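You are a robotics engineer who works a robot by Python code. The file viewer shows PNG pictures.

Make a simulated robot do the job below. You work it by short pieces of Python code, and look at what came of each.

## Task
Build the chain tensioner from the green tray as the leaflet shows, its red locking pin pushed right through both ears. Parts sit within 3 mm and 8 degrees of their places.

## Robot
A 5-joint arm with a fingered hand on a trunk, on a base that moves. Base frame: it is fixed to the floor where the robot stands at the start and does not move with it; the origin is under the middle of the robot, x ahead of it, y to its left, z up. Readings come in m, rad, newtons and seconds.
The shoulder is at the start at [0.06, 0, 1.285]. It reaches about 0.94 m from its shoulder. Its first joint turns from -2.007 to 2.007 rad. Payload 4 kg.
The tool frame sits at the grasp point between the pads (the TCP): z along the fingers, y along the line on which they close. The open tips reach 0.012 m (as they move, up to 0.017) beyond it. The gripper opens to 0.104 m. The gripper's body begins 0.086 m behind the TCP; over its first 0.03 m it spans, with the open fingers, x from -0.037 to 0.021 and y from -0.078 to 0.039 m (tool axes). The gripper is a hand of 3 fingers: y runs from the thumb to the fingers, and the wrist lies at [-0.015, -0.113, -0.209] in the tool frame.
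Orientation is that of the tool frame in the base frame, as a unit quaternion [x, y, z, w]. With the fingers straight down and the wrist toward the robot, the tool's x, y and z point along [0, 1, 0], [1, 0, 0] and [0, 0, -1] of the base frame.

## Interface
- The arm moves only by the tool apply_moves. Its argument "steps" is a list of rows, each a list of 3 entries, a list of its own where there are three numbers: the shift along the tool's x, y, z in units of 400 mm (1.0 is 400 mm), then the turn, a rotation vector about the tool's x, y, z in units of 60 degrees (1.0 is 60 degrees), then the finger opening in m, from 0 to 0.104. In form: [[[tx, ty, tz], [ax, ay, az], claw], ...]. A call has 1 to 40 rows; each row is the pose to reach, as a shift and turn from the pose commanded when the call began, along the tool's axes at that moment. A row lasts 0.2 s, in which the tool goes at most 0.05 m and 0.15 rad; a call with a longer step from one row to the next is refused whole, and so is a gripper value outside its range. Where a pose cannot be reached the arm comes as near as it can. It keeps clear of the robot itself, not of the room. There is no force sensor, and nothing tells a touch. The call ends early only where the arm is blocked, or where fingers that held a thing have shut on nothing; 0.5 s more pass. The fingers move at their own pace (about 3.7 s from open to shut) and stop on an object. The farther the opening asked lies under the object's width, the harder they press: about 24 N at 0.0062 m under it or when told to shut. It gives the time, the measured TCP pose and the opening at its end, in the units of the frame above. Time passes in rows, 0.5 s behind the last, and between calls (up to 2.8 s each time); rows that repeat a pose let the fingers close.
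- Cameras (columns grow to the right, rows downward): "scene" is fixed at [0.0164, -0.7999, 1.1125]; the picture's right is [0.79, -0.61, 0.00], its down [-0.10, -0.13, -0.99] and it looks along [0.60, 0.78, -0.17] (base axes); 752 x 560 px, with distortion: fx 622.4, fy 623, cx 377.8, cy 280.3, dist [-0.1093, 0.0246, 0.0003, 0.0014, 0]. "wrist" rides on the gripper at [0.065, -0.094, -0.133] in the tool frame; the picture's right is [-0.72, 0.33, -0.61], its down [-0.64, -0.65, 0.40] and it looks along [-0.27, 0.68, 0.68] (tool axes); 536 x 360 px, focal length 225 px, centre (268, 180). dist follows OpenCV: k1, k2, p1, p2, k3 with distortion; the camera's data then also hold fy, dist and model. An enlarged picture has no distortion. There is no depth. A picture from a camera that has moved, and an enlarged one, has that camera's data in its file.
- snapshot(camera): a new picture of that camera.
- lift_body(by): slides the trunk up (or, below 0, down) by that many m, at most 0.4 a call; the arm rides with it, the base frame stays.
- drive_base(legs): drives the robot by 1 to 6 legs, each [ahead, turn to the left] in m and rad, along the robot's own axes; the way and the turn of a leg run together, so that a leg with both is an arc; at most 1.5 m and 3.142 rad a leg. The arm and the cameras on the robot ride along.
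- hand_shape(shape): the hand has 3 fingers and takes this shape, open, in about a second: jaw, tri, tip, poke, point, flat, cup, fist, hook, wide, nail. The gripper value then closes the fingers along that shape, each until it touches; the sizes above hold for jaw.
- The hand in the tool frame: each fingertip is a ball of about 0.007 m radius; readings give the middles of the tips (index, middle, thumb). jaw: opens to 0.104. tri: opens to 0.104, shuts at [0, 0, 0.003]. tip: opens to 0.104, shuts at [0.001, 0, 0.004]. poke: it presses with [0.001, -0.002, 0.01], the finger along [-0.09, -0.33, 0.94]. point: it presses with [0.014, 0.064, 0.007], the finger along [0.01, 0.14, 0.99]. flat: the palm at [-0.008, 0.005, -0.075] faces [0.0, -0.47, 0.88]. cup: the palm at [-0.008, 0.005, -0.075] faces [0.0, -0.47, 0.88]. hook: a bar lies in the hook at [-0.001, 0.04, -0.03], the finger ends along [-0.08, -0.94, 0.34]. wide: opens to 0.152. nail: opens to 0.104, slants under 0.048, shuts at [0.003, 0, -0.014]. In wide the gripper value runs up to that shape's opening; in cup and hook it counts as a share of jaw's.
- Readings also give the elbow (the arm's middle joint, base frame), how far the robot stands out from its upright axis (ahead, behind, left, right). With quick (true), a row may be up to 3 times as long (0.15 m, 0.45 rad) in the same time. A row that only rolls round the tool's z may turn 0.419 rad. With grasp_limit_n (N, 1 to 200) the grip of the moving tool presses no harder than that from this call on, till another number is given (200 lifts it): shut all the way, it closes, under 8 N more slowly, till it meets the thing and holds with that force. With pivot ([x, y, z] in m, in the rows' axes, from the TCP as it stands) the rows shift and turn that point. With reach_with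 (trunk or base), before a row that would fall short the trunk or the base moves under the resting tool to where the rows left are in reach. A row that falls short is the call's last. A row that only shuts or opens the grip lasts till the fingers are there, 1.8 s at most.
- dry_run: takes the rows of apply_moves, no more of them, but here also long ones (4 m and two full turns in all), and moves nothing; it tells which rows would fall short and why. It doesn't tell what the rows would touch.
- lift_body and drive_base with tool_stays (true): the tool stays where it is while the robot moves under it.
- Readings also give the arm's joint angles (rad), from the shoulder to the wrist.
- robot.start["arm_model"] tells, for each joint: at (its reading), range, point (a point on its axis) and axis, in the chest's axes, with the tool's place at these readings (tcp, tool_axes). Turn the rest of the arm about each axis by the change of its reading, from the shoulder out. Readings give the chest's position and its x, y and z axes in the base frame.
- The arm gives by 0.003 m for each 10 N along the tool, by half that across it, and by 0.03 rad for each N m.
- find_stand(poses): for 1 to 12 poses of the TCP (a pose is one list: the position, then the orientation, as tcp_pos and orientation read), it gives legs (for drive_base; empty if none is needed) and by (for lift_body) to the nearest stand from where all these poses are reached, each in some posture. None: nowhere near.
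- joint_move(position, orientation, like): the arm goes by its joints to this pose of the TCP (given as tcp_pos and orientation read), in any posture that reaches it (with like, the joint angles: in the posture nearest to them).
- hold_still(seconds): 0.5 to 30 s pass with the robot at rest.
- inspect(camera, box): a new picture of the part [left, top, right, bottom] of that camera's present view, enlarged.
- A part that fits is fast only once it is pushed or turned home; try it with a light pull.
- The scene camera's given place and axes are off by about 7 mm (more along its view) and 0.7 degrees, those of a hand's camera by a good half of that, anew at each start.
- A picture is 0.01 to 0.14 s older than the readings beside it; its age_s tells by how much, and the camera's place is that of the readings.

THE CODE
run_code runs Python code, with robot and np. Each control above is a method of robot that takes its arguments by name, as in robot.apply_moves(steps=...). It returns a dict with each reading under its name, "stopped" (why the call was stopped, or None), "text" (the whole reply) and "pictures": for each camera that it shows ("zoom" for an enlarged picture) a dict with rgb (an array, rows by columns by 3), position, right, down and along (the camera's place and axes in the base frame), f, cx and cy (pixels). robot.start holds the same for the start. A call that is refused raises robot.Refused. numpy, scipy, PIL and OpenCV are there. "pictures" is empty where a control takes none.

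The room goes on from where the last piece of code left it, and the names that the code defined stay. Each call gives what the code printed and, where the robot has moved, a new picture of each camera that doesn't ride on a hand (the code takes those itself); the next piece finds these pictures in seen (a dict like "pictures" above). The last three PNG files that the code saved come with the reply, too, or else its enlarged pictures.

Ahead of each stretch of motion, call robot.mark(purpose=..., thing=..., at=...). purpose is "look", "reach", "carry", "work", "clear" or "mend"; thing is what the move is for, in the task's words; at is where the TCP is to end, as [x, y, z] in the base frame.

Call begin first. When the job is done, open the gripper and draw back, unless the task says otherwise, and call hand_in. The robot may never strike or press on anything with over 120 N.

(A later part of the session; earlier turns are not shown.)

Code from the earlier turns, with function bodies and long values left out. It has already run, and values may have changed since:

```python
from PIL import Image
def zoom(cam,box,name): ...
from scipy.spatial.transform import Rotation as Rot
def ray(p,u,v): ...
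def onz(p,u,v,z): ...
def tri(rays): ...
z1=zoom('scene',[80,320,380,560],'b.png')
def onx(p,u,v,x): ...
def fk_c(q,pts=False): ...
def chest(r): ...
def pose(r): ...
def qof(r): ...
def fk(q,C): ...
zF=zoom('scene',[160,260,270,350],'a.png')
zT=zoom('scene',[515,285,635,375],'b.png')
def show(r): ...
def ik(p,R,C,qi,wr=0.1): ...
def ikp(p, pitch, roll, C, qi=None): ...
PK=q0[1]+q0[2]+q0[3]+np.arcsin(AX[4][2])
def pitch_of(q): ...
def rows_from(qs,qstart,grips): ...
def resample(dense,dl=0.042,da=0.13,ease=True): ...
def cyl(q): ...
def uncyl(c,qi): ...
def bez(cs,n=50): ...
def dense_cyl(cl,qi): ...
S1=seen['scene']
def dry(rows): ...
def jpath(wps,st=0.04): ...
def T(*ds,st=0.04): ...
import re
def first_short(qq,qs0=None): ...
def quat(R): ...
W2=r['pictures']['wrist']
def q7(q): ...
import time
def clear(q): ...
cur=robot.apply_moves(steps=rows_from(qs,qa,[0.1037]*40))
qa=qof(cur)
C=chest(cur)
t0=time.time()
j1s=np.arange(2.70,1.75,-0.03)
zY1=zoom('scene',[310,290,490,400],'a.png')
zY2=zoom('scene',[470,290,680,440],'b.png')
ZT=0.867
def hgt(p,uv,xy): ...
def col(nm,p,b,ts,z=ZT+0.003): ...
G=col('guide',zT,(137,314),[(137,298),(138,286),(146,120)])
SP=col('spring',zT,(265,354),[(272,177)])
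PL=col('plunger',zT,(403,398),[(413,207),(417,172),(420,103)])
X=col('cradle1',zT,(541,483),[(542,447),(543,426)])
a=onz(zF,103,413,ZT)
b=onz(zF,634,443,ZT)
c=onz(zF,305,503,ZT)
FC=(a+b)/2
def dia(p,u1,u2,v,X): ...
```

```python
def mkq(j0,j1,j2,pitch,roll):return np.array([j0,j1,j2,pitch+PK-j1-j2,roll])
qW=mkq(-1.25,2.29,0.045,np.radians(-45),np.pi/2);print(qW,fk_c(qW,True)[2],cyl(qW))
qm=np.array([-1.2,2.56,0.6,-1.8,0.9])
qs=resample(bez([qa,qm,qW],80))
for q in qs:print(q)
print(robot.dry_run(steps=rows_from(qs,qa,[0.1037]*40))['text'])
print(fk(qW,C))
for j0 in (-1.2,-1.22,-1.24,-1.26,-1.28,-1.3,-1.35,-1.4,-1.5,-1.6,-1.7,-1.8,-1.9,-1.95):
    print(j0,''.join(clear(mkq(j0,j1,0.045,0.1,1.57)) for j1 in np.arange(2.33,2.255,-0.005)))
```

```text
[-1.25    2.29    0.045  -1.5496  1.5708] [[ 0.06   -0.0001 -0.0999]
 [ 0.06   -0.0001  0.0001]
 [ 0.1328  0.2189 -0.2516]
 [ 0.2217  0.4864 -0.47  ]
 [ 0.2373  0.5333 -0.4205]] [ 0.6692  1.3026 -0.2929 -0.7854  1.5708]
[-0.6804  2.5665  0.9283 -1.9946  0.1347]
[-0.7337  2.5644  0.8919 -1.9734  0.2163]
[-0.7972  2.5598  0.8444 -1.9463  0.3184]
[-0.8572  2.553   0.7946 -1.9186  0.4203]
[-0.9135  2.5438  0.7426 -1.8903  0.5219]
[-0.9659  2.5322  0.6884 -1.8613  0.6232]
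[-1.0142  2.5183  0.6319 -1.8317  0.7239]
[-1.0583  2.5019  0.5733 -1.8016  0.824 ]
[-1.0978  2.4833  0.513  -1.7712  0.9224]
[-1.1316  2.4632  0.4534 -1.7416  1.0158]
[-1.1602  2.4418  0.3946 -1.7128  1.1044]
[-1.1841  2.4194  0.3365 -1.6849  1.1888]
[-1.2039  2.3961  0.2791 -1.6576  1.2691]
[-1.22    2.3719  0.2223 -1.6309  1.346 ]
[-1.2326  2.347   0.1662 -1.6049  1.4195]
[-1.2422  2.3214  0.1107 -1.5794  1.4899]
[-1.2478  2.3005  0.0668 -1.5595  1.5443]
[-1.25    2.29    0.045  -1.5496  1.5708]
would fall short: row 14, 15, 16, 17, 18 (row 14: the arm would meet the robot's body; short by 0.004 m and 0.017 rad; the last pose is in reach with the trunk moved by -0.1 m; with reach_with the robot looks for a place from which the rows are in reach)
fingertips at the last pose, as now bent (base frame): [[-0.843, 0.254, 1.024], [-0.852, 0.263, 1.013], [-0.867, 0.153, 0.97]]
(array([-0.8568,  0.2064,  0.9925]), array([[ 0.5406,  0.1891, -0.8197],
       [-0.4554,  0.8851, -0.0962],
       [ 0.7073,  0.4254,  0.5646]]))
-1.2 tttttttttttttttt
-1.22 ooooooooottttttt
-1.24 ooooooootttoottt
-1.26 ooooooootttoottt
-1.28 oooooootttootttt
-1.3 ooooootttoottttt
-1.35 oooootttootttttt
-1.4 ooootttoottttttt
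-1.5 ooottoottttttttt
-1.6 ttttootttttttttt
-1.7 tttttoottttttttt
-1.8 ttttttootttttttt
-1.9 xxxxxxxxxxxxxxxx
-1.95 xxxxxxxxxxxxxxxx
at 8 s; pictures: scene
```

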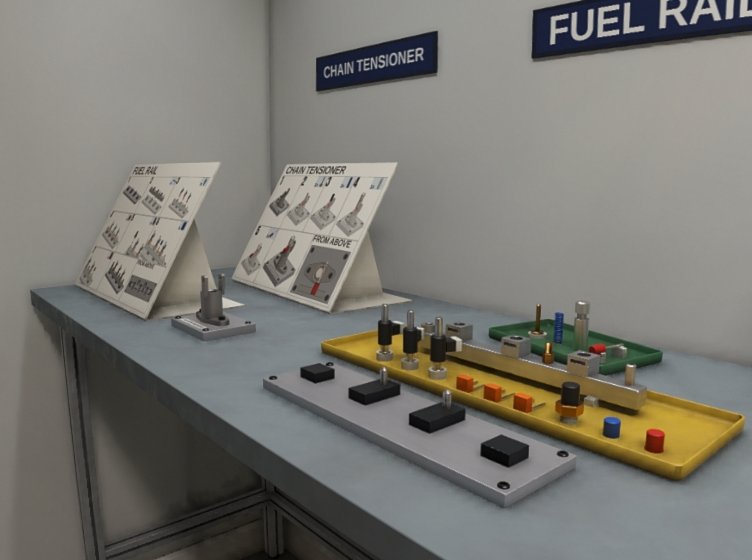

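```python
robot.mark(purpose='reach',thing='brass spring guide in the green tray (raise the hand over the bench)',at=[0.09,0.26,1.18])
cur=robot.lift_body(by=0.192);show(cur);print(cur['trunk travel left (down, up)'])
qa=qof(cur)
j1s=np.arange(2.58,1.75,-0.03)
for j0 in (-1.6,-1.25,-0.65):
    print('%5.2f '%j0,' '.join({'O':'O','o':'o'}.get(clear(np.array([j0,j1,0.55,-1.2,0.1])),'.') for j1 in j1s))
def Cof(x,y,h,z=1.477):return (np.array([x,y,z]),Rot.from_euler('z',h).as_matrix())
Cn=Cof(-0.342,-0.2536,-0.385)
for q in qs:
    p_,R_=fk(q,Cn);print(p_,p_+R_@np.array([0,0.074,0.01]))
```

```text
{'stopped': "the arm was blocked (arm near the robot's body); the commanded pose is now the measured one", 'clock': 8.4, 'tcp_pos': [-0.4202, 0.0824, 0.6177], 'orientation': [-0.1, 0.874, 0.463, -0.107], 'gripper_width': 0.1039, 'fingertips': [[0.0052, 0.0578, 0.0034], [-0.0112, 0.0597, 0.0038], [0.0003, -0.0588, 0.0018]], 'joint angles': [-0.653, 2.567, 0.0, 0.944, 0.0, -2.005, 0.094], 'robot x, y, heading': [-0.3419, -0.2536, 1.193], 'chest position': [-0.3452, -0.2532, 1.2856], 'stands out': [0.334, 0.286, 0.326, 0.326]}
[-0.798, 0.192]
-1.60  o o o o o o o o o . . . . . . . . . . . . . . . o o o o
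-1.25  o o o o o o o o o o . . . . . . . . . . . . . . o o o o
-0.65  o . . . . . . . . . . . . . . . . o o o o o o o o o o o
[-0.0025 -0.1692  0.81  ] [ 0.0461 -0.1619  0.8662]
[ 0.0037 -0.147   0.813 ] [ 0.0525 -0.1414  0.8693]
[ 0.0117 -0.1181  0.8187] [ 0.0609 -0.1147  0.8747]
[ 0.0197 -0.0882  0.8267] [ 0.0697 -0.087   0.8821]
[ 0.0278 -0.0572  0.8374] [ 0.0789 -0.058   0.8918]
[ 0.036  -0.0253  0.8509] [ 0.0883 -0.028   0.9041]
[0.0442 0.0073 0.8676] [0.098  0.003  0.9192]
[0.0524 0.0403 0.8877] [0.1077 0.0346 0.9376]
[0.0607 0.0731 0.9113] [0.1175 0.0663 0.9592]
[0.0687 0.104  0.9375] [0.127  0.0965 0.9835]
[0.0764 0.1329 0.966 ] [0.1361 0.1249 1.0103]
[0.084  0.1595 0.9968] [0.1448 0.1514 1.0393]
[0.0913 0.1836 1.0295] [0.1532 0.1756 1.0705]
[0.0985 0.2052 1.064 ] [0.1613 0.1974 1.1037]
[0.1056 0.224  1.1001] [0.1691 0.2166 1.1387]
[0.1124 0.24   1.1376] [0.1765 0.2331 1.1754]
[0.1177 0.2507 1.1685] [0.1821 0.2443 1.2058]
[0.1203 0.2553 1.1841] [0.1848 0.2492 1.2213]
at 8 s; pictures: scene
```

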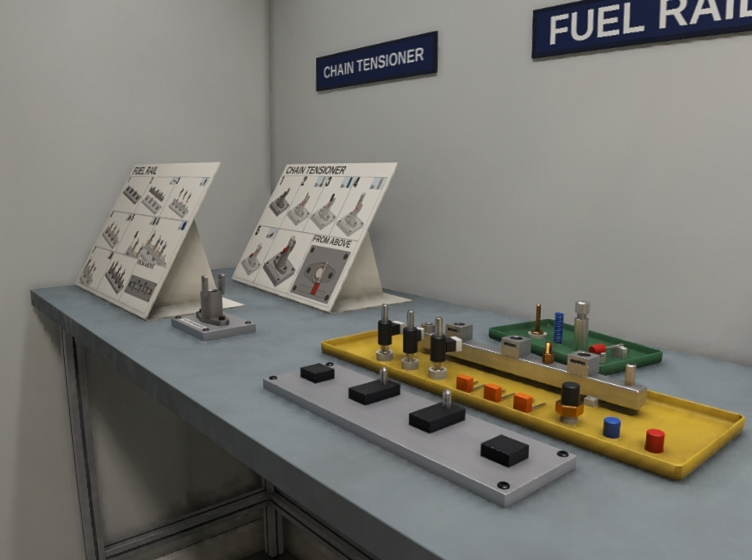

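```python
def ony(p,u,v,y):
    o,d=ray(p,u,v); return o+d*(y-o[1])/d[1]
print([ony(W2,*q,0.70) for q in [(0,0),(0,180),(0,285),(130,359)]],onz(W2,0,335,0))
C=chest(cur);qa=qof(cur)
qU=np.array([-1.25,2.42,0.36,-1.72,1.3])
qs=resample(bez([qa,np.array([-1.1,2.56,0.7,-1.88,0.6]),qU],80))
rows=rows_from(qs,qa,np.linspace(0.1,0.045,len(qs)))
print(len(qs),dry(rows),fk(qU,C)[0])
```

```text
[array([-1.5644,  0.7   ,  0.782 ]), array([-1.1398,  0.7   ,  0.2909]), array([-0.9296,  0.7   ,  0.0477]), array([-0.4818,  0.7   ,  0.0624])] [-0.8026  0.6304  0.    ]
14 every row is in reach [-0.7752  0.1339  0.8072]
at 8 s; pictures: scene
```

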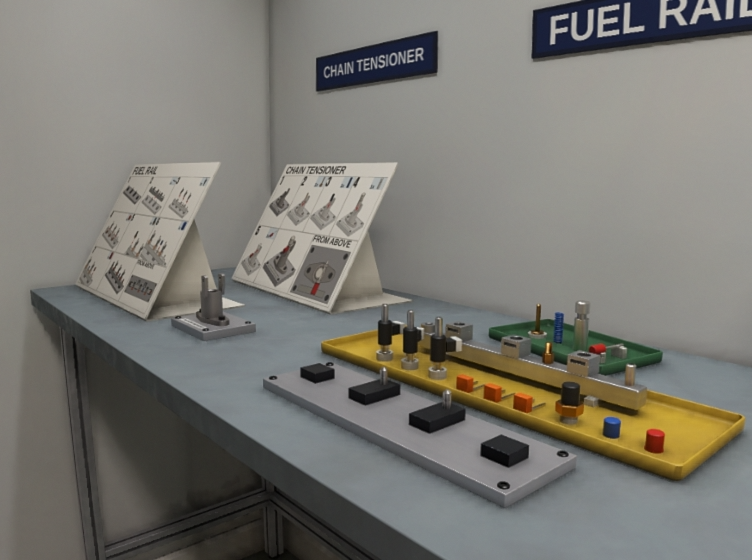

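```python
def L(v):return [float(x) for x in v]
robot.mark(purpose='reach',thing='brass spring guide in the green tray (raise the hand over the bench)',at=L(fk(qU,C)[0]+[0,0,0.19]))
cur=robot.apply_moves(steps=rows);print(cur['text'])
if cur['stopped'] is None:
    cur=robot.lift_body(by=0.192);show(cur);print(cur['trunk travel left (down, up)'])
qa=qof(cur);C=chest(cur)
j1s=np.arange(2.58,1.75,-0.03)
for j0 in (-1.6,-1.25,-0.65):
    print('%5.2f '%j0,' '.join({'O':'O','o':'o'}.get(clear(np.array([j0,j1,0.55,-1.2,0.1])),'.') for j1 in j1s))
def snap(name=None):
    r=robot.snapshot(camera='wrist');p=r['pictures']['wrist']
    if name:Image.fromarray(p['rgb']).resize((1072,720),Image.LANCZOS).save(name)
    return p
W3=snap('a.png')
```

```text
clock: 11.8
tcp_pos: [-0.7749, 0.1339, 0.8061]
orientation: [0.14, -0.597, -0.223, 0.758]
gripper_width: 0.0448
shape: jaw
fingertips: [[0.0061, 0.0289, 0.0045], [-0.0112, 0.0298, 0.0023], [-0.0003, -0.0293, 0.0024]]
joint angles: [-1.25, 2.429, 0.0, 0.346, 0.0, -1.712, 1.3]
elbow: [-0.4696, -0.0709, 1.0046]
joints allow a turn about the tool's z of: [0.0, 0.0]
trunk travel left (down, up): [-0.798, 0.192]
robot x, y, heading: [-0.3419, -0.2536, 1.193]
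stands out: [0.286, 0.286, 0.566, 0.326]
chest position: [-0.3454, -0.2532, 1.2856]
chest axes: [[0.3703, 0.9289, 0.0], [-0.9289, 0.3703, -0.0002], [-0.0002, 0.0001, 1.0]]
{'stopped': "the arm was blocked (arm near the robot's body); the commanded pose is now the measured one", 'clock': 14.3, 'tcp_pos': [-0.7731, 0.1338, 0.9645], 'orientation': [0.14, -0.597, -0.223, 0.758], 'gripper_width': 0.0455, 'fingertips': [[0.0061, 0.0289, 0.0045], [-0.0112, 0.0298, 0.0023], [0.0008, -0.0302, 0.0022]], 'joint angles': [-1.25, 2.346, 0.0, 0.501, 0.0, -1.784, 1.3], 'robot x, y, heading': [-0.3419, -0.2536, 1.193], 'chest position': [-0.3452, -0.2528, 1.4377], 'stands out': [0.286, 0.286, 0.566, 0.326]}
[-0.952, 0.038]
-1.60  . . . . . . . . o . . . . . . . . . . . . . . . . . o o
-1.25  . . . . . . . . o . . . . . . . . . . . . . . . . . o o
-0.65  . . . . . . . . . . . . . . . . . . . . o o o o o o o o
at 14 s; pictures: scene, a.png
```

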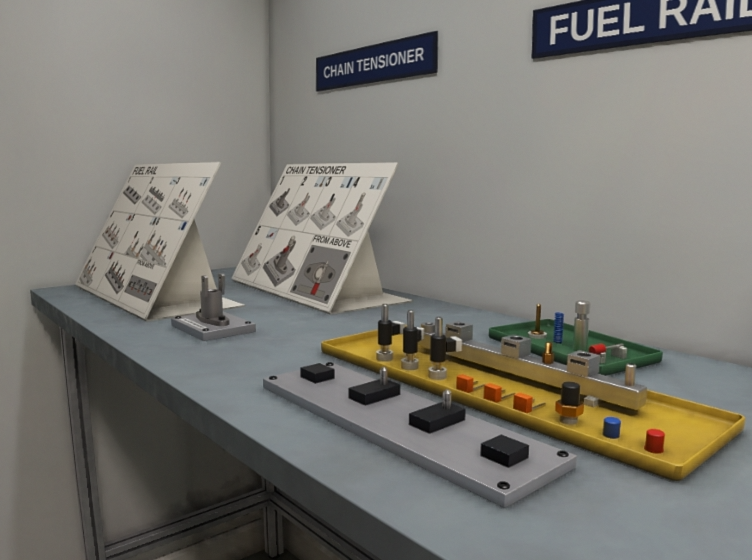

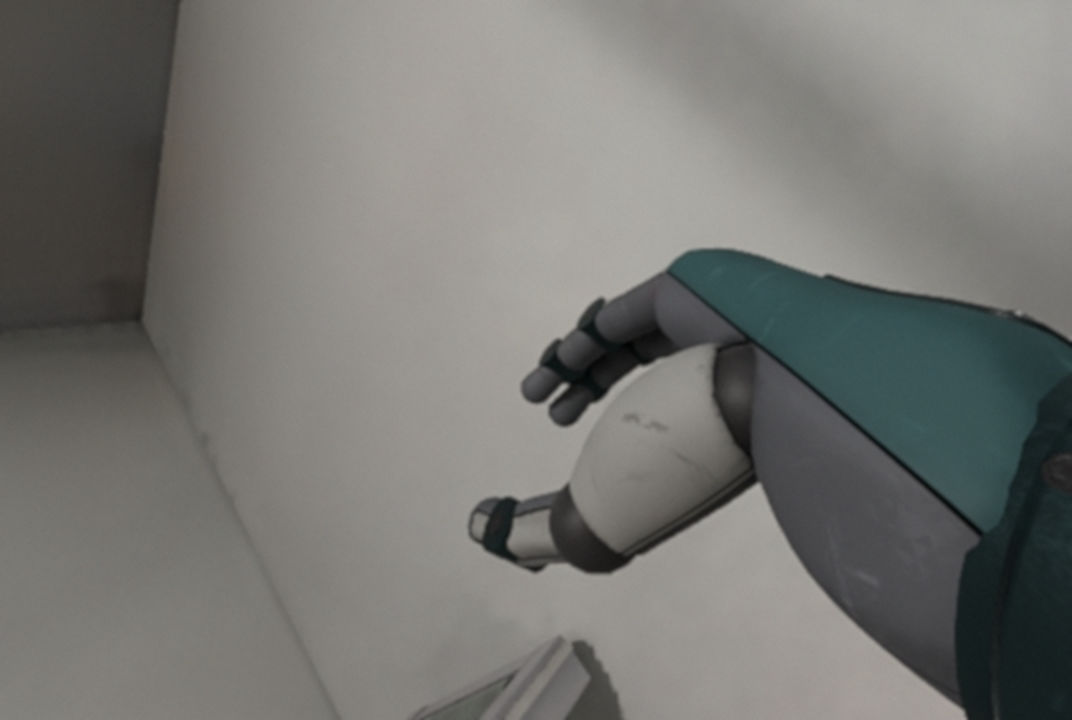

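```python
print(cur['text'])
for d in ([0,-0.2,0.2,0,0],[0,0.2,-0.1,0,0],[-0.3,0,0,0,0],[0.3,0,0,0,0],[0,0,-0.3,0,0],[0,0,0,0.3,0]):
    qq=jpath([qa,qa+np.array(d)],0.01);i,t=first_short(qq);print(d,None if i is None else qq[i],t)
j1s=np.arange(2.60,1.69,-0.02)
print('     ',' '.join('%02d'%(round(j*100)%100) for j in j1s))
for j0 in np.arange(-1.85,0.1,0.1):
    print('%5.2f '%j0,'  '.join({'O':'O','o':'o'}.get(clear(np.array([j0,j1,0.8,-1.2,0.1])),'.') for j1 in j1s))
```

```text
clock: 14.3
tcp_pos: [-0.7731, 0.1338, 0.9645]
orientation: [0.14, -0.597, -0.223, 0.758]
gripper_width: 0.0455
shape: jaw
fingertips: [[0.0061, 0.0289, 0.0045], [-0.0112, 0.0298, 0.0023], [0.0008, -0.0302, 0.0022]]
joint angles: [-1.25, 2.346, 0.0, 0.501, 0.0, -1.784, 1.3]
elbow: [-0.4903, -0.0572, 1.1755]
trunk travel left (down, up): [-0.952, 0.038]
robot x, y, heading: [-0.3419, -0.2536, 1.193]
stands out: [0.286, 0.286, 0.566, 0.326]
chest position: [-0.3452, -0.2528, 1.4377]
chest axes: [[0.3703, 0.9289, -0.0004], [-0.9289, 0.3703, -0.0013], [-0.0011, 0.0009, 1.0]]
stopped: the arm was blocked (arm near the robot's body); the commanded pose is now the measured one
[0, -0.2, 0.2, 0, 0] [-1.25    2.2984  0.5486 -1.784   1.3   ] (row 5: the arm would meet the robot's body; short by 0.005 m and 0.0 rad; the last pose i
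[0, 0.2, -0.1, 0, 0] [-1.25    2.3746  0.4867 -1.784   1.3   ] (row 3: the arm would meet the robot's body; short by 0.006 m and 0.0 rad; the last pose i
[-0.3, 0, 0, 0, 0] None every row is in reach
[0.3, 0, 0, 0, 0] [-1.1242  2.346   0.501  -1.784   1.3   ] (row 13: the arm would meet the robot's body; short by 0.007 m and 0.017 rad; the last pos
[0, 0, -0.3, 0, 0] [-1.25   2.346  0.241 -1.784  1.3  ] (row 26: the arm would meet the robot's body; short by 0.004 m and 0.017 rad; another post
[0, 0, 0, 0.3, 0] None every row is in reach
      60 58 56 54 52 50 48 46 44 42 40 38 36 34 32 30 28 26 24 22 20 18 16 14 12 10 08 06 04 02 00 98 96 94 92 90 88 86 84 82 80 78 76 74 72 70
-1.85  .  .  .  .  .  .  .  .  .  .  .  .  o  o  .  .  .  .  .  .  .  .  .  .  .  .  .  .  .  .  .  .  .  .  .  .  .  .  .  .  o  o  o  o  o  o
-1.75  .  .  .  .  .  .  .  .  .  .  .  .  o  o  .  .  .  .  .  .  .  .  .  .  .  .  .  .  .  .  .  .  .  .  .  .  .  .  .  .  o  o  o  o  o  o
-1.65  .  .  .  .  .  .  .  .  .  .  .  .  o  o  .  .  .  .  .  .  .  .  .  .  .  .  .  .  .  .  .  .  .  .  .  .  .  .  .  .  o  o  o  o  o  o
-1.55  .  .  .  .  .  .  .  .  .  .  .  .  o  o  .  .  .  .  .  .  .  .  .  .  .  .  .  .  .  .  .  .  .  .  .  .  .  .  .  .  o  o  o  o  o  o
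-1.45  .  .  .  .  .  .  .  .  .  .  .  .  o  o  .  .  .  .  .  .  .  .  .  .  .  .  .  .  .  .  .  .  .  .  .  .  .  .  .  .  o  o  o  o  o  o
-1.35  .  .  .  .  .  .  .  .  .  .  .  .  o  o  .  .  .  .  .  .  .  .  .  .  .  .  .  .  .  .  .  .  .  .  .  .  .  .  .  .  o  o  o  o  o  o
-1.25  .  .  .  .  .  .  .  .  .  .  .  .  o  o  o  .  .  .  .  .  .  .  .  .  .  .  .  .  .  .  .  .  .  .  .  .  .  .  .  .  o  o  o  o  o  o
-1.15  .  .  .  .  .  .  .  .  .  .  .  .  o  o  .  .  .  .  .  .  .  .  .  .  .  .  .  .  .  .  .  .  .  .  .  .  .  .  .  .  .  o  o  o  o  o
-1.05  .  .  .  .  .  .  .  .  .  .  .  .  .  .  .  .  .  .  .  .  .  .  .  .  .  .  .  .  .  .  .  .  .  .  .  .  .  .  .  .  .  o  o  o  o  o
-0.95  .  .  .  .  .  .  .  .  .  .  .  .  .  .  .  .  .  .  .  .  .  .  .  .  .  .  .  .  .  .  .  .  .  .  .  .  .  .  o  o  o  o  o  o  o  o
-0.85  .  .  .  .  .  .  .  .  .  .  .  .  .  .  .  .  .  .  .  .  .  .  .  .  .  .  .  .  .  .  .  .  .  .  .  o  o  o  o  o  o  o  o  o  o  o
-0.75  .  .  .  .  .  .  .  .  .  .  .  .  .  .  .  .  .  .  .  .  .  .  .  .  .  .  .  .  .  .  .  .  .  o  o  o  o  o  o  o  o  o  o  o  o  o
-0.65  .  .  .  .  .  .  .  .  .  .  .  .  .  .  .  .  .  .  .  .  .  .  .  .  .  .  .  .  .  .  .  o  o  o  o  o  o  o  o  o  o  o  o  o  o  o
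-0.55  .  .  .  .  .  .  .  .  .  .  .  .  .  .  .  .  .  .  .  .  .  .  .  .  .  .  .  .  .  .  o  o  o  o  o  o  o  o  o  o  o  o  o  o  o  o
-0.45  .  .  .  .  .  .  .  .  .  .  .  .  .  .  .  .  .  .  .  .  .  .  .  .  .  .  .  .  o  o  o  o  o  o  o  o  o  o  o  o  o  o  o  o  o  o
-0.35  .  .  .  .  .  .  .  .  .  .  .  .  .  .  .  .  .  .  .  .  .  .  .  .  .  .  .  o  o  o  o  o  o  o  o  o  o  o  o  o  o  o  o  o  o  o
-0.25  .  .  .  .  .  .  .  .  .  .  .  .  .  .  .  .  .  .  .  .  .  .  .  .  .  .  o  o  o  o  o  o  o  o  o  o  o  o  o  o  o  o  o  o  o  o
-0.15  .  .  .  .  .  .  .  .  .  .  .  .  .  .  .  .  .  .  .  .  .  .  .  .  .  .  o  o  o  o  o  o  o  o  o  o  o  o  o  o  o  o  o  o  o  o
-0.05  .  .  .  .  .  .  .  .  .  .  .  .  .  .  .  .  .  .  .  .  .  .  .  .  .  o  o  o  o  o  o  o  o  o  o  o  o  o  o  o  o  o  o  o  o  o
 0.05  .  .  .  .  .  .  .  .  .  .  .  .  .  .  .  .  .  .  .  .  .  .  .  .  .  o  o  o  o  o  o  o  o  o  o  o  o  o  o  o  o  o  o  o  o  o
at 14 s; pictures: scene
```

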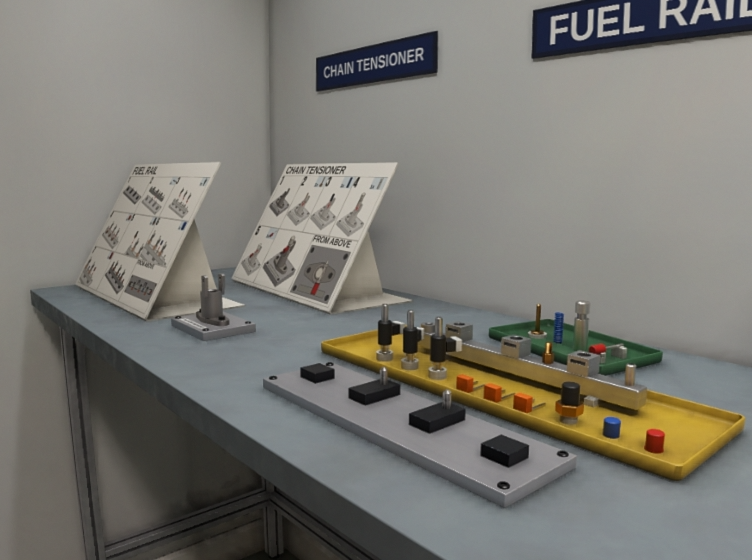

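```python
qW=mkq(-1.25,2.34,0.05,np.radians(-45),np.pi/2)
pp,RR=fk(qW,C)
pm,Rm=fk(qa,C);pr,Rr=pose(cur);print('model-reading',pm-pr,Rot.from_matrix(Rm@Rr.T).as_rotvec())
robot.mark(purpose='reach',thing='brass spring guide in the green tray (raise the hand over the bench)',at=L(pp))
try:
    cur=robot.joint_move(position=L(pp),orientation=quat(RR),like=q7(qW));print(cur['text'])
except robot.Refused as e:print(qW,'refused',e)
```

```text
model-reading [-0.0007 -0.0007 -0.0013] [ 0.0001 -0.0017 -0.003 ]
[-1.25    2.34    0.05   -1.6046  1.5708] refused it found no way there; nothing moved
at 14 s; pictures: scene
```

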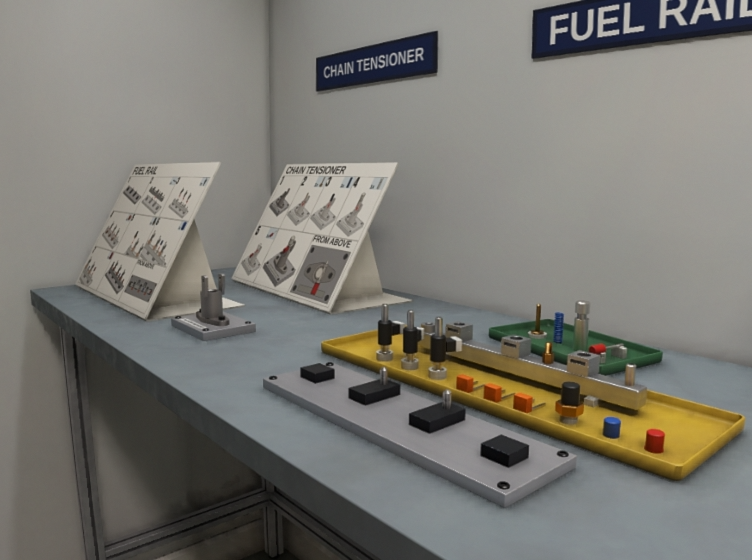

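```python
j1s=np.arange(2.46,2.28,-0.01)
print('     ',' '.join('%02d'%(round(j*100)%100) for j in j1s))
for j2 in (0.035,0.05,0.08,0.11,0.15,0.215,0.28,0.35,0.5,0.8):
    print('%.3f '%j2,'  '.join(clear(mkq(-1.25,j1,j2,np.radians(-45),np.pi/2)) for j1 in j1s))
for j1 in (2.33,2.346,2.36,2.37,2.38,2.39):
  for st in (0.02,0.06,0.12):
    qW=mkq(-1.25,j1,0.04,np.radians(-45),np.pi/2)
    qq=jpath([qa,qW],st);i,t=first_short(qq);print(j1,st,None if i is None else qq[i],t)
```

```text
46 45 44 43 42 41 40 39 38 37 36 35 34 33 32 31 30 29 28
0.035  t  t  t  t  t  t  t  t  t  t  o  o  o  o  o  t  t  t  t
0.050  t  t  t  t  t  t  t  t  t  t  t  o  o  o  o  t  t  t  t
0.080  o  t  t  t  t  t  t  t  t  t  t  o  o  o  o  t  t  t  t
0.110  o  O  o  o  t  t  t  t  t  t  t  o  o  o  o  o  t  t  t
0.150  t  t  t  o  O  o  o  o  t  t  t  o  o  o  o  o  t  t  t
0.215  t  t  t  t  t  t  t  o  o  o  o  o  o  o  o  o  o  o  t
0.280  t  t  t  t  t  t  t  t  t  o  o  O  o  o  o  t  t  t  o
0.350  t  t  t  t  t  t  t  t  t  t  o  O  O  O  o  t  t  t  t
0.500  t  t  t  t  t  t  t  t  t  t  t  t  t  t  O  O  t  t  t
0.800  x  x  x  x  x  x  x  x  x  x  t  t  t  t  t  t  t  t  t
2.33 0.02 [-1.25    2.3367  0.2321 -1.6677  1.458 ] (row 14: the arm would meet the robot's body; short by 0.007 m and 0.017 rad; another post
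2.33 0.06 [-1.25    2.336   0.2129 -1.6594  1.4692] (row 5: the arm would meet the robot's body; short by 0.008 m and 0.017 rad; another postu
2.33 0.12 [-1.25    2.338   0.2705 -1.6843  1.4354] (row 2: the arm would meet the robot's body; short by 0.028 m and 0.052 rad; another postu
2.346 0.02 [-1.25    2.346   0.2129 -1.6694  1.4692] (row 15: the arm would meet the robot's body; short by 0.008 m and 0.017 rad; another post
2.346 0.06 [-1.25    2.346   0.1552 -1.6464  1.5031] (row 6: the arm would meet the robot's body; short by 0.021 m and 0.052 rad; another postu
2.346 0.12 [-1.25    2.346   0.2705 -1.6923  1.4354] (row 2: the arm would meet the robot's body; short by 0.014 m and 0.035 rad; another postu
2.36 0.02 [-1.25    2.3553  0.1937 -1.6711  1.4805] (row 16: the arm would meet the robot's body; short by 0.004 m and 0.0 rad; another postur
2.36 0.06 [-1.25    2.3565  0.1552 -1.6569  1.5031] (row 6: the arm would meet the robot's body; short by 0.016 m and 0.035 rad; another postu
2.36 0.12 [-1.25    2.36    0.04   -1.6146  1.5708] (row 4: the arm would meet the robot's body; short by 0.027 m and 0.052 rad; another postu
2.37 0.02 [-1.25    2.355   0.3281 -1.7242  1.4015] (row 9: the arm would meet the robot's body; short by 0.003 m and 0.0 rad; the last pose i
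2.37 0.06 [-1.25    2.364   0.1552 -1.6644  1.5031] (row 6: the arm would meet the robot's body; short by 0.013 m and 0.035 rad; the last pose
2.37 0.12 [-1.25    2.37    0.04   -1.6246  1.5708] (row 4: the arm would meet the robot's body; short by 0.021 m and 0.052 rad; the last pose
2.38 0.02 [-1.25    2.3588  0.3281 -1.728   1.4015] (row 9: the arm would meet the robot's body; short by 0.006 m and 0.017 rad; the last pose
2.38 0.06 [-1.25    2.3715  0.1552 -1.6719  1.5031] (row 6: the arm would meet the robot's body; short by 0.009 m and 0.017 rad; the last pose
2.38 0.12 [-1.25    2.38    0.04   -1.6346  1.5708] (row 4: the arm would meet the robot's body; short by 0.028 m and 0.07 rad; the last pose 
2.39 0.02 [-1.25    2.3607  0.3473 -1.7375  1.3903] (row 8: the arm would meet the robot's body; short by 0.006 m and 0.017 rad; the last pose
2.39 0.06 [-1.25    2.3625  0.3281 -1.7317  1.4015] (row 3: the arm would meet the robot's body; short by 0.007 m and 0.017 rad; the last pose
2.39 0.12 [-1.25    2.39    0.04   -1.6446  1.5708] (row 4: the arm would meet the robot's body; short by 0.028 m and 0.07 rad; the last pose
at 14 s; pictures: scene
```

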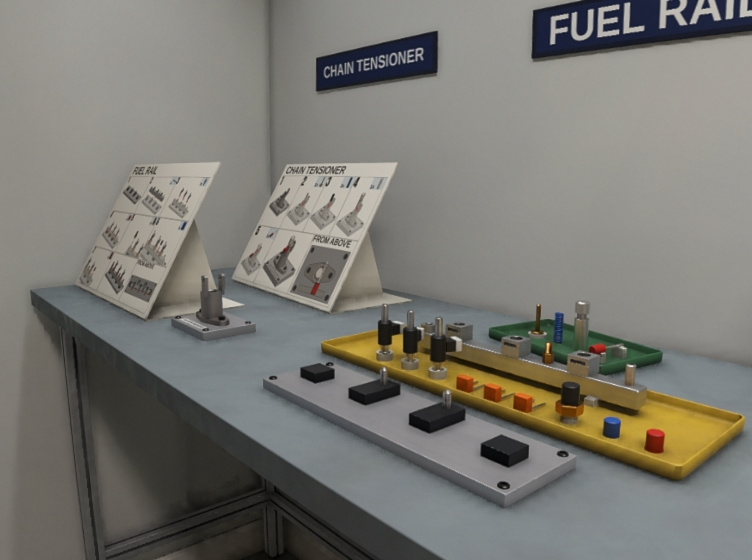

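```python
def rows_pose(PR,qstart,grips):
    p0,R0=fk_c(qstart)
    return [[L(R0.T@(p-p0)/0.4),L(Rot.from_matrix(R0.T@R).as_rotvec()/(np.pi/3)),float(g)] for (p,R),g in zip(PR,grips)]
def stretched(q,d):
    p,R,J=fk_c(q,True);u=J[3]-J[1];u/=np.linalg.norm(u);return p+d*u,R
pit=np.radians(-45)
qS=mkq(-1.25,2.342,0.215,pit,np.pi/2);qW=mkq(-1.25,2.342,0.04,pit,np.pi/2)
for d in (0.001,0.002,0.003,0.005,0.008,0.012,0.02,0.03):
    for st in (0.015,0.05):
        A=[fk_c(q) for q in jpath([qa,qS],0.1)]
        PR=A[:-1]+[stretched(qS,d)]+[fk_c(q) for q in jpath([qS,qW],st)]
        print(d,st,len(A),len(PR),dry(rows_pose(PR,qa,[0.045]*40))[:230])
```

```text
0.001 0.015 3 15 every row is in reach
0.001 0.05 3 7 every row is in reach
0.002 0.015 3 15 every row is in reach
0.002 0.05 3 7 every row is in reach
0.003 0.015 3 15 would fall short: row 3 (row 3: the arm would meet the robot's body; short by 0.016 m and 0.052 rad; another posture of the arm reaches the last pose; with reach_with the robot looks for a place from which the rows are in reach)
0.003 0.05 3 7 would fall short: row 3, 4, 5, 6, 7 (row 3: the arm would meet the robot's body; short by 0.016 m and 0.052 rad; another posture of the arm reaches the last pose; with reach_with the robot looks for a place from which the rows are
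0.005 0.015 3 15 would fall short: row 3 (row 3: the arm is stretched; short by 0.021 m and 0.07 rad; another posture of the arm reaches the last pose; with reach_with the robot looks for a place from which the rows are in reach)
0.005 0.05 3 7 would fall short: row 3, 4, 5, 6, 7 (row 3: the arm is stretched; short by 0.021 m and 0.07 rad; another posture of the arm reaches the last pose; with reach_with the robot looks for a place from which the rows are in reach)
0.008 0.015 3 15 would fall short: row 3, 4, 5, 6, 7, 8, 9, 10, 11, 12, 13, 14, 15 (row 3: the arm would meet the robot's body; short by 0.031 m and 0.105 rad; another posture of the arm reaches the last pose; with reach_with the robot looks for a
0.008 0.05 3 7 would fall short: row 3, 4, 5, 6, 7 (row 3: the arm would meet the robot's body; short by 0.031 m and 0.105 rad; another posture of the arm reaches the last pose; with reach_with the robot looks for a place from which the rows are
0.012 0.015 3 15 would fall short: row 3, 4, 5, 6, 7, 8, 9, 10, 11, 12, 13, 14, 15 (row 3: the arm is stretched; short by 0.031 m and 0.122 rad; another posture of the arm reaches the last pose; with reach_with the robot looks for a place from whi
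0.012 0.05 3 7 would fall short: row 3, 4, 5, 6, 7 (row 3: the arm is stretched; short by 0.031 m and 0.122 rad; another posture of the arm reaches the last pose; with reach_with the robot looks for a place from which the rows are in reach)
0.02 0.015 3 15 would fall short: row 3, 4, 5, 6, 7, 8, 9, 10, 11, 12, 13, 14, 15 (row 3: the arm is stretched; short by 0.032 m and 0.122 rad; another posture of the arm reaches the last pose; with reach_with the robot looks for a place from whi
0.02 0.05 3 7 would fall short: row 3, 4, 5, 6, 7 (row 3: the arm is stretched; short by 0.032 m and 0.122 rad; another posture of the arm reaches the last pose; with reach_with the robot looks for a place from which the rows are in reach)
0.03 0.015 3 15 would fall short: row 3, 4, 5, 6, 7, 8, 9, 10, 11, 12, 13, 14, 15 (row 3: the arm is stretched; short by 0.033 m and 0.122 rad; another posture of the arm reaches the last pose; with reach_with the robot looks for a place from whi
0.03 0.05 3 7 would fall short: row 3, 4, 5, 6, 7 (row 3: the arm is stretched; short by 0.033 m and 0.122 rad; another posture of the arm reaches the last pose; with reach_with the robot looks for a place from which the rows are in reach)
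at 14 s; pictures: scene
```

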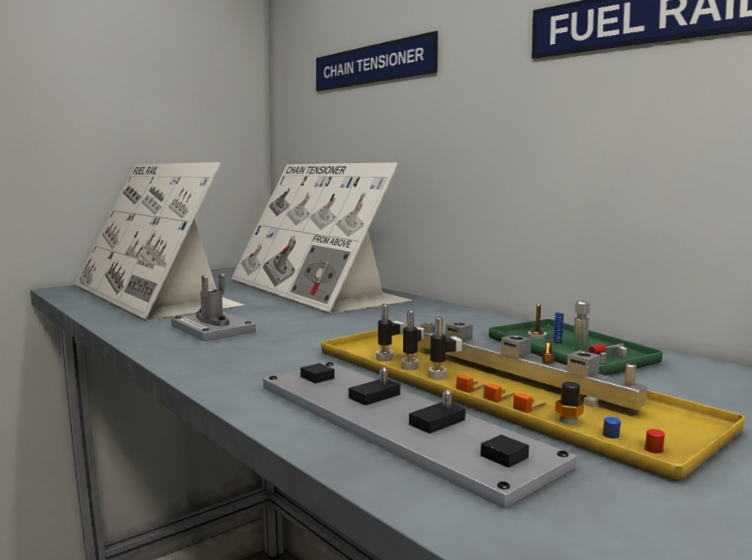

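```python
PR=A[:-1]+[stretched(qS,0.0015)]+[fk_c(q) for q in jpath([qS,qW],0.05)]
rows=rows_pose(PR,qa,[0.045]*40);t=dry(rows);print(t)
if 'every' in t:
    robot.mark(purpose='reach',thing='brass spring guide in the green tray (raise the hand over the bench)',at=L(fk(qW,C)[0]))
    cur=robot.apply_moves(steps=rows);print(cur['text'])
    qa=qof(cur);C=chest(cur)
```

```text
every row is in reach
clock: 15.4
tcp_pos: [-0.7939, 0.1504, 1.0301]
orientation: [0.143, -0.507, -0.203, 0.825]
gripper_width: 0.0455
shape: jaw
fingertips: [[0.0057, 0.0305, 0.0032], [-0.0112, 0.0298, 0.0023], [-0.0011, -0.0306, 0.0031]]
joint angles: [-1.251, 2.33, 0.0, 0.363, 0.0, -1.791, 1.461]
elbow: [-0.4915, -0.0537, 1.1801]
joints allow a turn about the tool's z of: [0.0, 0.0]
trunk travel left (down, up): [-0.952, 0.038]
robot x, y, heading: [-0.3419, -0.2536, 1.193]
stands out: [0.286, 0.286, 0.593, 0.326]
chest position: [-0.3438, -0.2533, 1.4402]
chest axes: [[0.3703, 0.9289, 0.0], [-0.9289, 0.3703, 0.0], [0.0, 0.0, 1.0]]
stopped in row 4: the arm was blocked (arm near the robot's body); the commanded pose is now the measured one
at 15 s; pictures: scene
```

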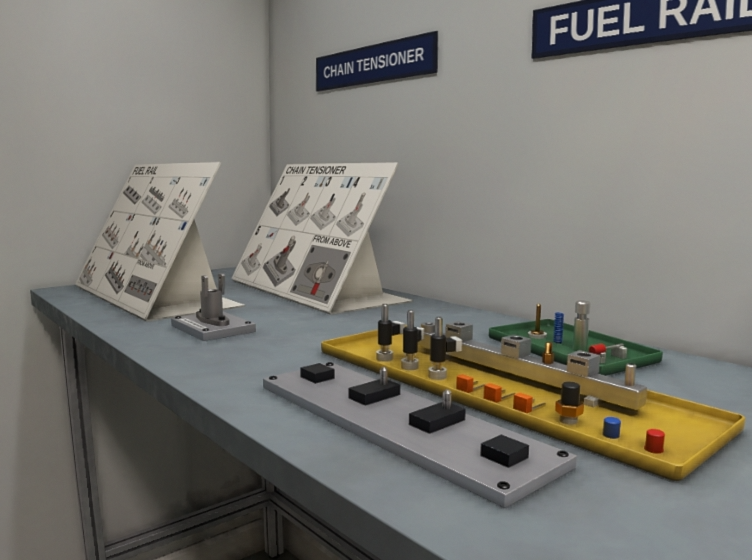

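```python
def window(j0=None,j2=0.8):
    j1s=np.arange(2.62,2.245,-0.01)
    print(' '.join('%02d'%(round(j*100)%100) for j in j1s))
    print('  '.join({'O':'O','o':'o'}.get(clear(np.array([qa[0] if j0 is None else j0,j1,j2,-1.2,0.1])),'.') for j1 in j1s))
window()
print(robot.snapshot(camera='wrist')['text'])
pm,Rm=fk(qa,C);pr,Rr=pose(cur);print('model-reading',pm-pr,Rot.from_matrix(Rm@Rr.T).as_rotvec())
print(robot.dry_run(steps=[[[0,0,0],[0,0,0],0.045]]))
```

```text
62 61 60 59 58 57 56 55 54 53 52 51 50 49 48 47 46 45 44 43 42 41 40 39 38 37 36 35 34 33 32 31 30 29 28 27 26 25
.  .  .  .  .  .  .  .  .  .  .  .  .  .  .  .  .  .  .  .  .  .  .  .  .  .  .  .  o  o  .  .  .  .  .  .  .  .
taken
model-reading [0.0005 0.0009 0.0008] [-0.0006 -0.0013 -0.0018]
{'stopped': None, 'text': 'every row is in reach\nfingertips at the last pose, as now bent (base frame): [[-0.79, 0.174, 1.05], [-0.796, 0.183, 1.037], [-0.803, 0.124, 1.018]]', 'every row is in reach': '', 'fingertips at the last pose, as now bent (base frame)': [[-0.79, 0.174, 1.05], [-0.796, 0.183, 1.037], [-0.803, 0.124, 1.018]], 'pictures': {}}
at 15 s; pictures: scene
```

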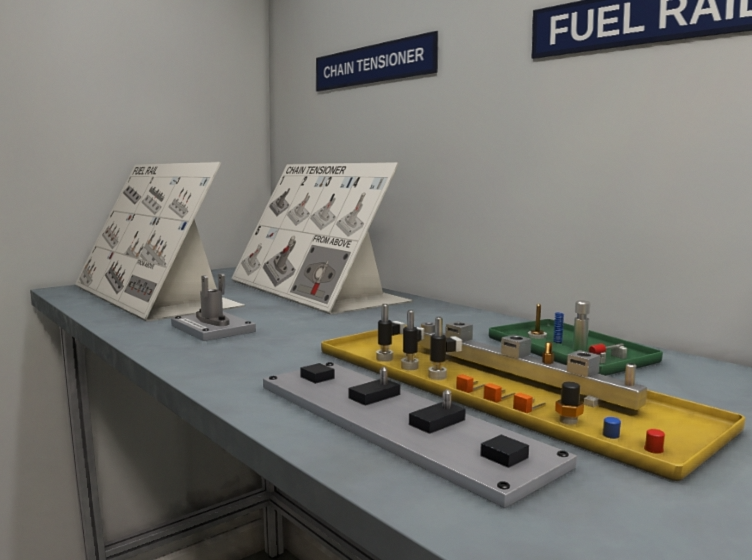

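```python
pit=pitch_of(qa);print(np.degrees(pit))
for j1 in (2.33,2.334,2.338,2.342,2.346):
    out=[]
    for d in (-0.0005,0,0.0003,0.0006,0.001,0.0015,0.002):
        qS=mkq(qa[0],j1,0.215,pit,qa[4]);qW=mkq(qa[0],j1,0.04,pit,qa[4])
        A=[fk_c(q) for q in jpath([qa,qS],0.04)]
        PR=A[:-1]+[stretched(qS,d)]+[fk_c(q) for q in jpath([qS,qW],0.03)]
        t=dry(rows_pose(PR,qa,[0.045]*40))
        out.append('ok' if 'every' in t else t[22:t.find('(')])
    print(j1,len(A),out)
```

```text
-38.319367559716504
2.33 4 ['2, 4, 5, 6, 7, 8, 9, 10 ', '2, 5, 6, 7, 8, 9, 10 ', '2 ', '2, 4, 5, 6, 7, 8, 9, 10 ', '2, 5, 6 ', '2, 4, 5, 6, 7, 8, 9, 10 ', '2, 4, 5, 6, 7, 8, 9, 10 ']
2.334 4 ['2, 4, 5, 6, 7, 8, 9, 10 ', '2, 4, 5, 6, 7, 8, 9, 10 ', '2, 4, 5, 6, 7, 8, 9, 10 ', '2, 4, 5, 6, 7, 8, 9, 10 ', '2, 6, 7, 8, 9, 10 ', '2, 4, 5, 6, 7, 8, 9, 10 ', '2, 4, 5, 6, 7, 8, 9, 10 ']
2.338 4 ['2, 4, 5, 6, 7, 8, 9, 10 ', '2, 5, 6, 7, 8, 9, 10 ', '2, 5, 6, 7, 8, 9, 10 ', '2, 5, 6, 7, 8, 9, 10 ', '2, 6, 7, 8, 9, 10 ', '2, 6, 7, 8, 9, 10 ', '2, 5, 6, 7, 8, 9, 10 ']
2.342 4 ['4, 5, 6, 7, 8, 9, 10 ', '5, 6, 7, 8, 9, 10 ', '5, 6, 7, 8, 9, 10 ', '6, 7, 8, 9, 10 ', '4, 5, 6, 7, 8, 9, 10 ', '5, 6, 7, 8, 9, 10 ', '6, 7, 8, 9, 10 ']
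2.346 4 ['4, 5, 6, 7, 8, 9, 10 ', '5, 6, 7, 8, 9, 10 ', '5, 6, 7, 8, 9, 10 ', '4, 5, 6, 7, 8, 9, 10 ', '4, 5, 6, 7, 8, 9, 10 ', '5, 6, 7, 8, 9, 10 ', '6, 7, 8, 9, 10 ']
at 15 s; pictures: scene
```

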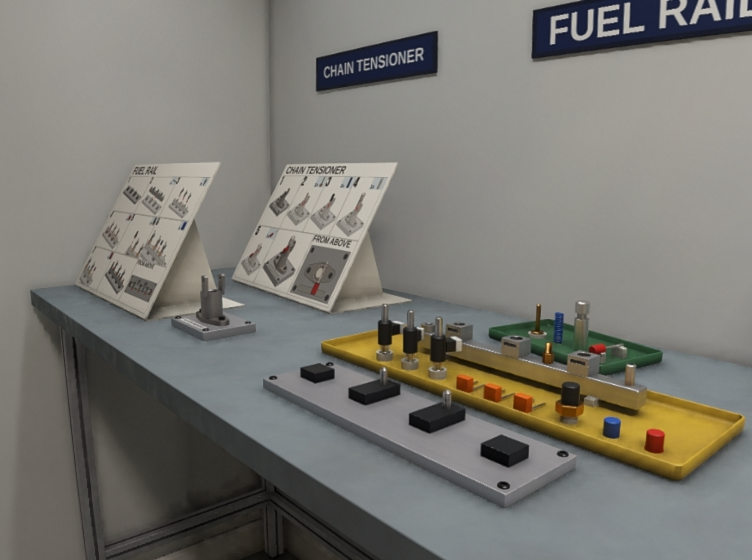

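```python
t0=time.time()
def res(PR):
    t=dry(rows_pose(PR,qa,[0.045]*40))
    return [] if 'every' in t else [int(x) for x in re.findall(r'\d+',t[:t.find('(')])]
for j1 in (2.333,2.338,2.343):
    qS=mkq(qa[0],j1,0.215,pit,qa[4])
    out=[]
    for b in (0,0.0001,0.0002,0.0003,0.0004,0.0005,0.0006,0.0008,0.001):
        qq=jpath([qa,qS],0.015)
        r_=res([stretched(q,b) for q in qq]);out.append((b*1000,r_[:1],len(r_)))
    print(j1,len(qq),out)
# exact window by well-conditioned steps
for s in (1,-1):
    qq=jpath([qa,qa+np.array([0,s*0.04,0,-s*0.04,0])],0.002);i,t=first_short(qq);print(qq[i],t)
print(time.time()-t0)
```

```text
2.333 10 [(0, [], 0), (0.1, [], 0), (0.2, [9], 1), (0.3, [9], 1), (0.4, [8], 1), (0.5, [7], 3), (0.6, [3], 5), (0.8, [3], 6), (1.0, [2], 8)]
2.338 10 [(0, [], 0), (0.1, [], 0), (0.2, [9], 1), (0.3, [7], 2), (0.4, [7], 2), (0.5, [3], 5), (0.6, [3], 6), (0.8, [3], 7), (1.0, [2], 8)]
2.343 10 [(0, [], 0), (0.1, [], 0), (0.2, [9], 1), (0.3, [7], 2), (0.4, [7], 2), (0.5, [3], 5), (0.6, [3], 8), (0.8, [3], 7), (1.0, [2], 9)]
[-1.251  2.349  0.363 -1.81   1.461] (row 10: the arm would meet the robot's body; short by 0.004 m and 0.0 rad; the last pose 
[-1.251   2.3167  0.363  -1.7777  1.461 ] (row 7: the arm would meet the robot's body; short by 0.004 m and 0.0 rad; the last pose i
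2.513462543487549
at 15 s; pictures: scene
```

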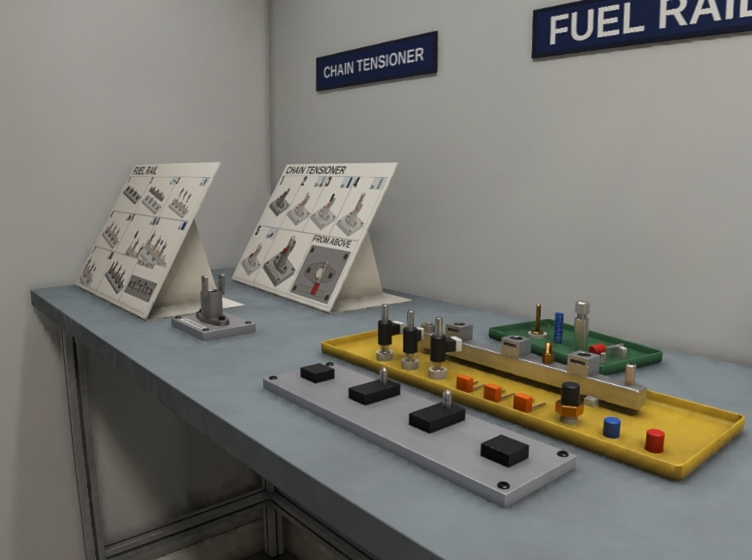

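```python
t0=time.time()
def cross(j1,b1,d,b2,st=0.015,n=2,j1b=None):
    qS=mkq(qa[0],j1,0.215,pit,qa[4]);qW=mkq(qa[0],j1 if j1b is None else j1b,0.04,pit,qa[4])
    return [stretched(q,b1) for q in jpath([qa,qS],0.015)]+[stretched(qS,d)]*n+[stretched(q,b2) for q in jpath([qS,qW],st)]
for j1 in (2.333,2.340):
  for d in (0.0003,0.0006,0.001,0.0015,0.002,0.003):
    print(j1,d,[(b2*1000,(lambda r:(r[:2],len(r)))(res(cross(j1,0.00005,d,b2)))) for b2 in (0.0002,0.0001,0,-0.0001,-0.0002,-0.0003,-0.0005)])
print(time.time()-t0)
```

```text
2.333 0.0003 [(0.2, ([14, 15], 11)), (0.1, ([14, 15], 11)), (0, ([14, 15], 11)), (-0.1, ([14, 15], 11)), (-0.2, ([14, 15], 11)), (-0.3, ([13, 14], 12)), (-0.5, ([13, 14], 12))]
2.333 0.0006 [(0.2, ([14, 21], 3)), (0.1, ([14, 16], 4)), (0, ([14, 15], 6)), (-0.1, ([14, 15], 9)), (-0.2, ([14, 15], 9)), (-0.3, ([13, 14], 12)), (-0.5, ([13, 14], 12))]
2.333 0.001 [(0.2, ([14, 15], 11)), (0.1, ([14, 15], 11)), (0, ([14, 15], 11)), (-0.1, ([14, 15], 11)), (-0.2, ([14, 15], 11)), (-0.3, ([14, 15], 11)), (-0.5, ([13, 14], 12))]
2.333 0.0015 [(0.2, ([16, 21], 3)), (0.1, ([15, 16], 2)), (0, ([14, 16], 6)), (-0.1, ([14, 16], 8)), (-0.2, ([14, 16], 9)), (-0.3, ([14, 15], 11)), (-0.5, ([14, 15], 11))]
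2.333 0.002 [(0.2, ([13, 14], 12)), (0.1, ([13, 14], 12)), (0, ([13, 14], 12)), (-0.1, ([13, 14], 12)), (-0.2, ([13, 14], 12)), (-0.3, ([13, 14], 12)), (-0.5, ([13, 14], 12))]
2.333 0.003 [(0.2, ([13, 14], 12)), (0.1, ([13, 14], 12)), (0, ([13, 14], 12)), (-0.1, ([13, 14], 12)), (-0.2, ([13, 14], 12)), (-0.3, ([13, 14], 12)), (-0.5, ([13, 14], 12))]
2.34 0.0003 [(0.2, ([14, 15], 11)), (0.1, ([14, 15], 11)), (0, ([14, 15], 11)), (-0.1, ([14, 15], 11)), (-0.2, ([13, 14], 12)), (-0.3, ([13, 14], 12)), (-0.5, ([13, 14], 12))]
2.34 0.0006 [(0.2, ([14, 15], 11)), (0.1, ([14, 15], 11)), (0, ([14, 15], 11)), (-0.1, ([14, 15], 11)), (-0.2, ([14, 15], 11)), (-0.3, ([14, 15], 11)), (-0.5, ([14, 15], 11))]
2.34 0.001 [(0.2, ([13, 14], 12)), (0.1, ([14, 15], 11)), (0, ([14, 15], 11)), (-0.1, ([14, 15], 11)), (-0.2, ([14, 15], 11)), (-0.3, ([14, 15], 11)), (-0.5, ([14, 15], 11))]
2.34 0.0015 [(0.2, ([14, 15], 11)), (0.1, ([13, 14], 12)), (0, ([13, 14], 12)), (-0.1, ([13, 14], 12)), (-0.2, ([13, 14], 12)), (-0.3, ([13, 14], 12)), (-0.5, ([14, 15], 11))]
2.34 0.002 [(0.2, ([14, 15], 11)), (0.1, ([14, 15], 11)), (0, ([14, 15], 11)), (-0.1, ([14, 15], 11)), (-0.2, ([14, 15], 11)), (-0.3, ([14, 15], 11)), (-0.5, ([13, 14], 12))]
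2.34 0.003 [(0.2, ([14, 15], 11)), (0.1, ([13, 14], 12)), (0, ([14, 15], 11)), (-0.1, ([15, 16], 10)), (-0.2, ([14, 15], 11)), (-0.3, ([14, 15], 11)), (-0.5, ([14, 15], 11))]
13.981452703475952
at 15 s; pictures: scene
```

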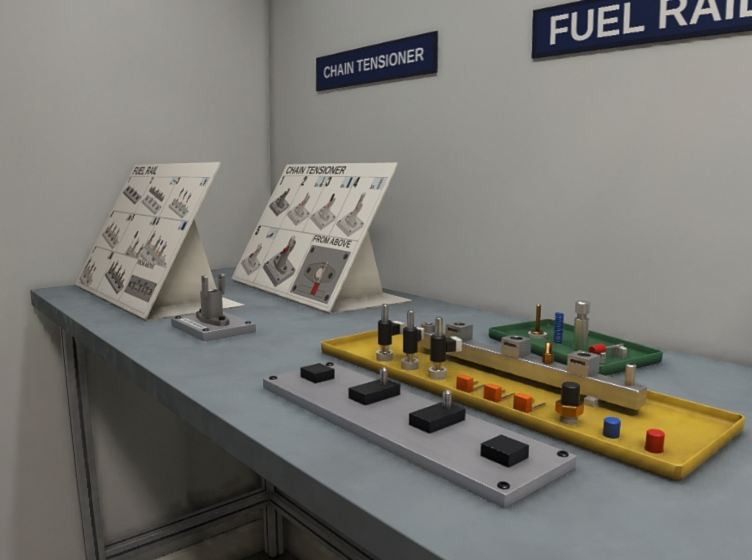

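```python
qS=mkq(qa[0],2.335,0.215,pit,qa[4])
PR=[stretched(q,0.00005) for q in jpath([qa,qS],0.015)]+[stretched(qS,0.0006)]
print(res(PR))
robot.mark(purpose='reach',thing='brass spring guide in the green tray (raise the hand over the bench)',at=L(fk(qS,C)[0]))
cur=robot.apply_moves(steps=rows_pose(PR,qa,[0.045]*40));print(cur['text'])
qa=qof(cur);C=chest(cur)
```

```text
[]
clock: 17.2
tcp_pos: [-0.8153, 0.1682, 1.0474]
orientation: [0.143, -0.509, -0.203, 0.824]
gripper_width: 0.0455
shape: jaw
fingertips: [[0.0057, 0.0305, 0.0032], [-0.0112, 0.0298, 0.0023], [-0.0011, -0.0306, 0.0031]]
joint angles: [-1.253, 2.313, 0.0, 0.305, 0.0, -1.714, 1.461]
elbow: [-0.4976, -0.0504, 1.1826]
out of reach, approached as far as the arm can: row 8 (row 8: the arm would meet the robot's body; short by 0.008 m and 0.0 rad)
joints allow a turn about the tool's z of: [0.0, 0.0]
trunk travel left (down, up): [-0.952, 0.038]
robot x, y, heading: [-0.3419, -0.2536, 1.193]
stands out: [0.293, 0.286, 0.619, 0.326]
chest position: [-0.3441, -0.2531, 1.4401]
chest axes: [[0.3703, 0.9289, 0.0], [-0.9289, 0.3703, -0.0002], [-0.0002, 0.0001, 1.0]]
at 17 s; pictures: scene
```

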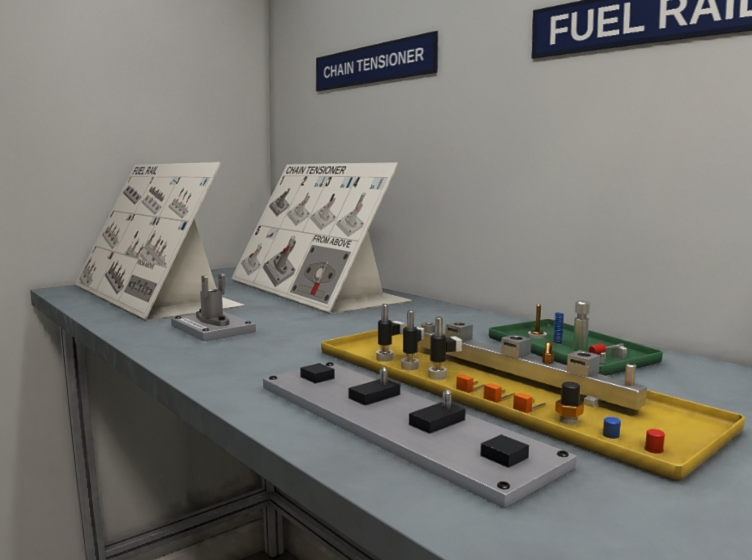

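```python
window()
pit=pitch_of(qa)
for d in (0.001,0.0015,0.002,0.0025,0.003):
    print(d,res([stretched(qa,d/2)]+[stretched(qa,d)]*2))
PR=[stretched(qa,0.001)]+[stretched(qa,0.002)]*2
if not res(PR):
    cur=robot.apply_moves(steps=rows_pose(PR,qa,[0.045]*40));print(cur['text'])
    qa=qof(cur);C=chest(cur)
```

```text
62 61 60 59 58 57 56 55 54 53 52 51 50 49 48 47 46 45 44 43 42 41 40 39 38 37 36 35 34 33 32 31 30 29 28 27 26 25
.  .  .  .  .  .  .  .  .  .  .  .  .  .  .  .  .  .  .  .  .  .  .  .  .  .  .  .  .  .  .  .  .  .  .  .  .  .
0.001 []
0.0015 []
0.002 []
0.0025 []
0.003 [3]
clock: 17.9
tcp_pos: [-0.8152, 0.1682, 1.0474]
orientation: [0.143, -0.509, -0.203, 0.824]
gripper_width: 0.0455
shape: jaw
fingertips: [[0.0057, 0.0305, 0.0032], [-0.0112, 0.0298, 0.0023], [-0.0011, -0.0306, 0.0031]]
joint angles: [-1.251, 2.313, 0.0, 0.305, 0.0, -1.716, 1.461]
elbow: [-0.4976, -0.0504, 1.1826]
joints allow a turn about the tool's z of: [0.0, 0.0]
trunk travel left (down, up): [-0.952, 0.038]
robot x, y, heading: [-0.3419, -0.2536, 1.193]
stands out: [0.293, 0.286, 0.618, 0.326]
chest position: [-0.3441, -0.2532, 1.4401]
chest axes: [[0.3703, 0.9289, 0.0], [-0.9289, 0.3703, -0.0002], [-0.0002, 0.0001, 1.0]]
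at 18 s; pictures: scene
```

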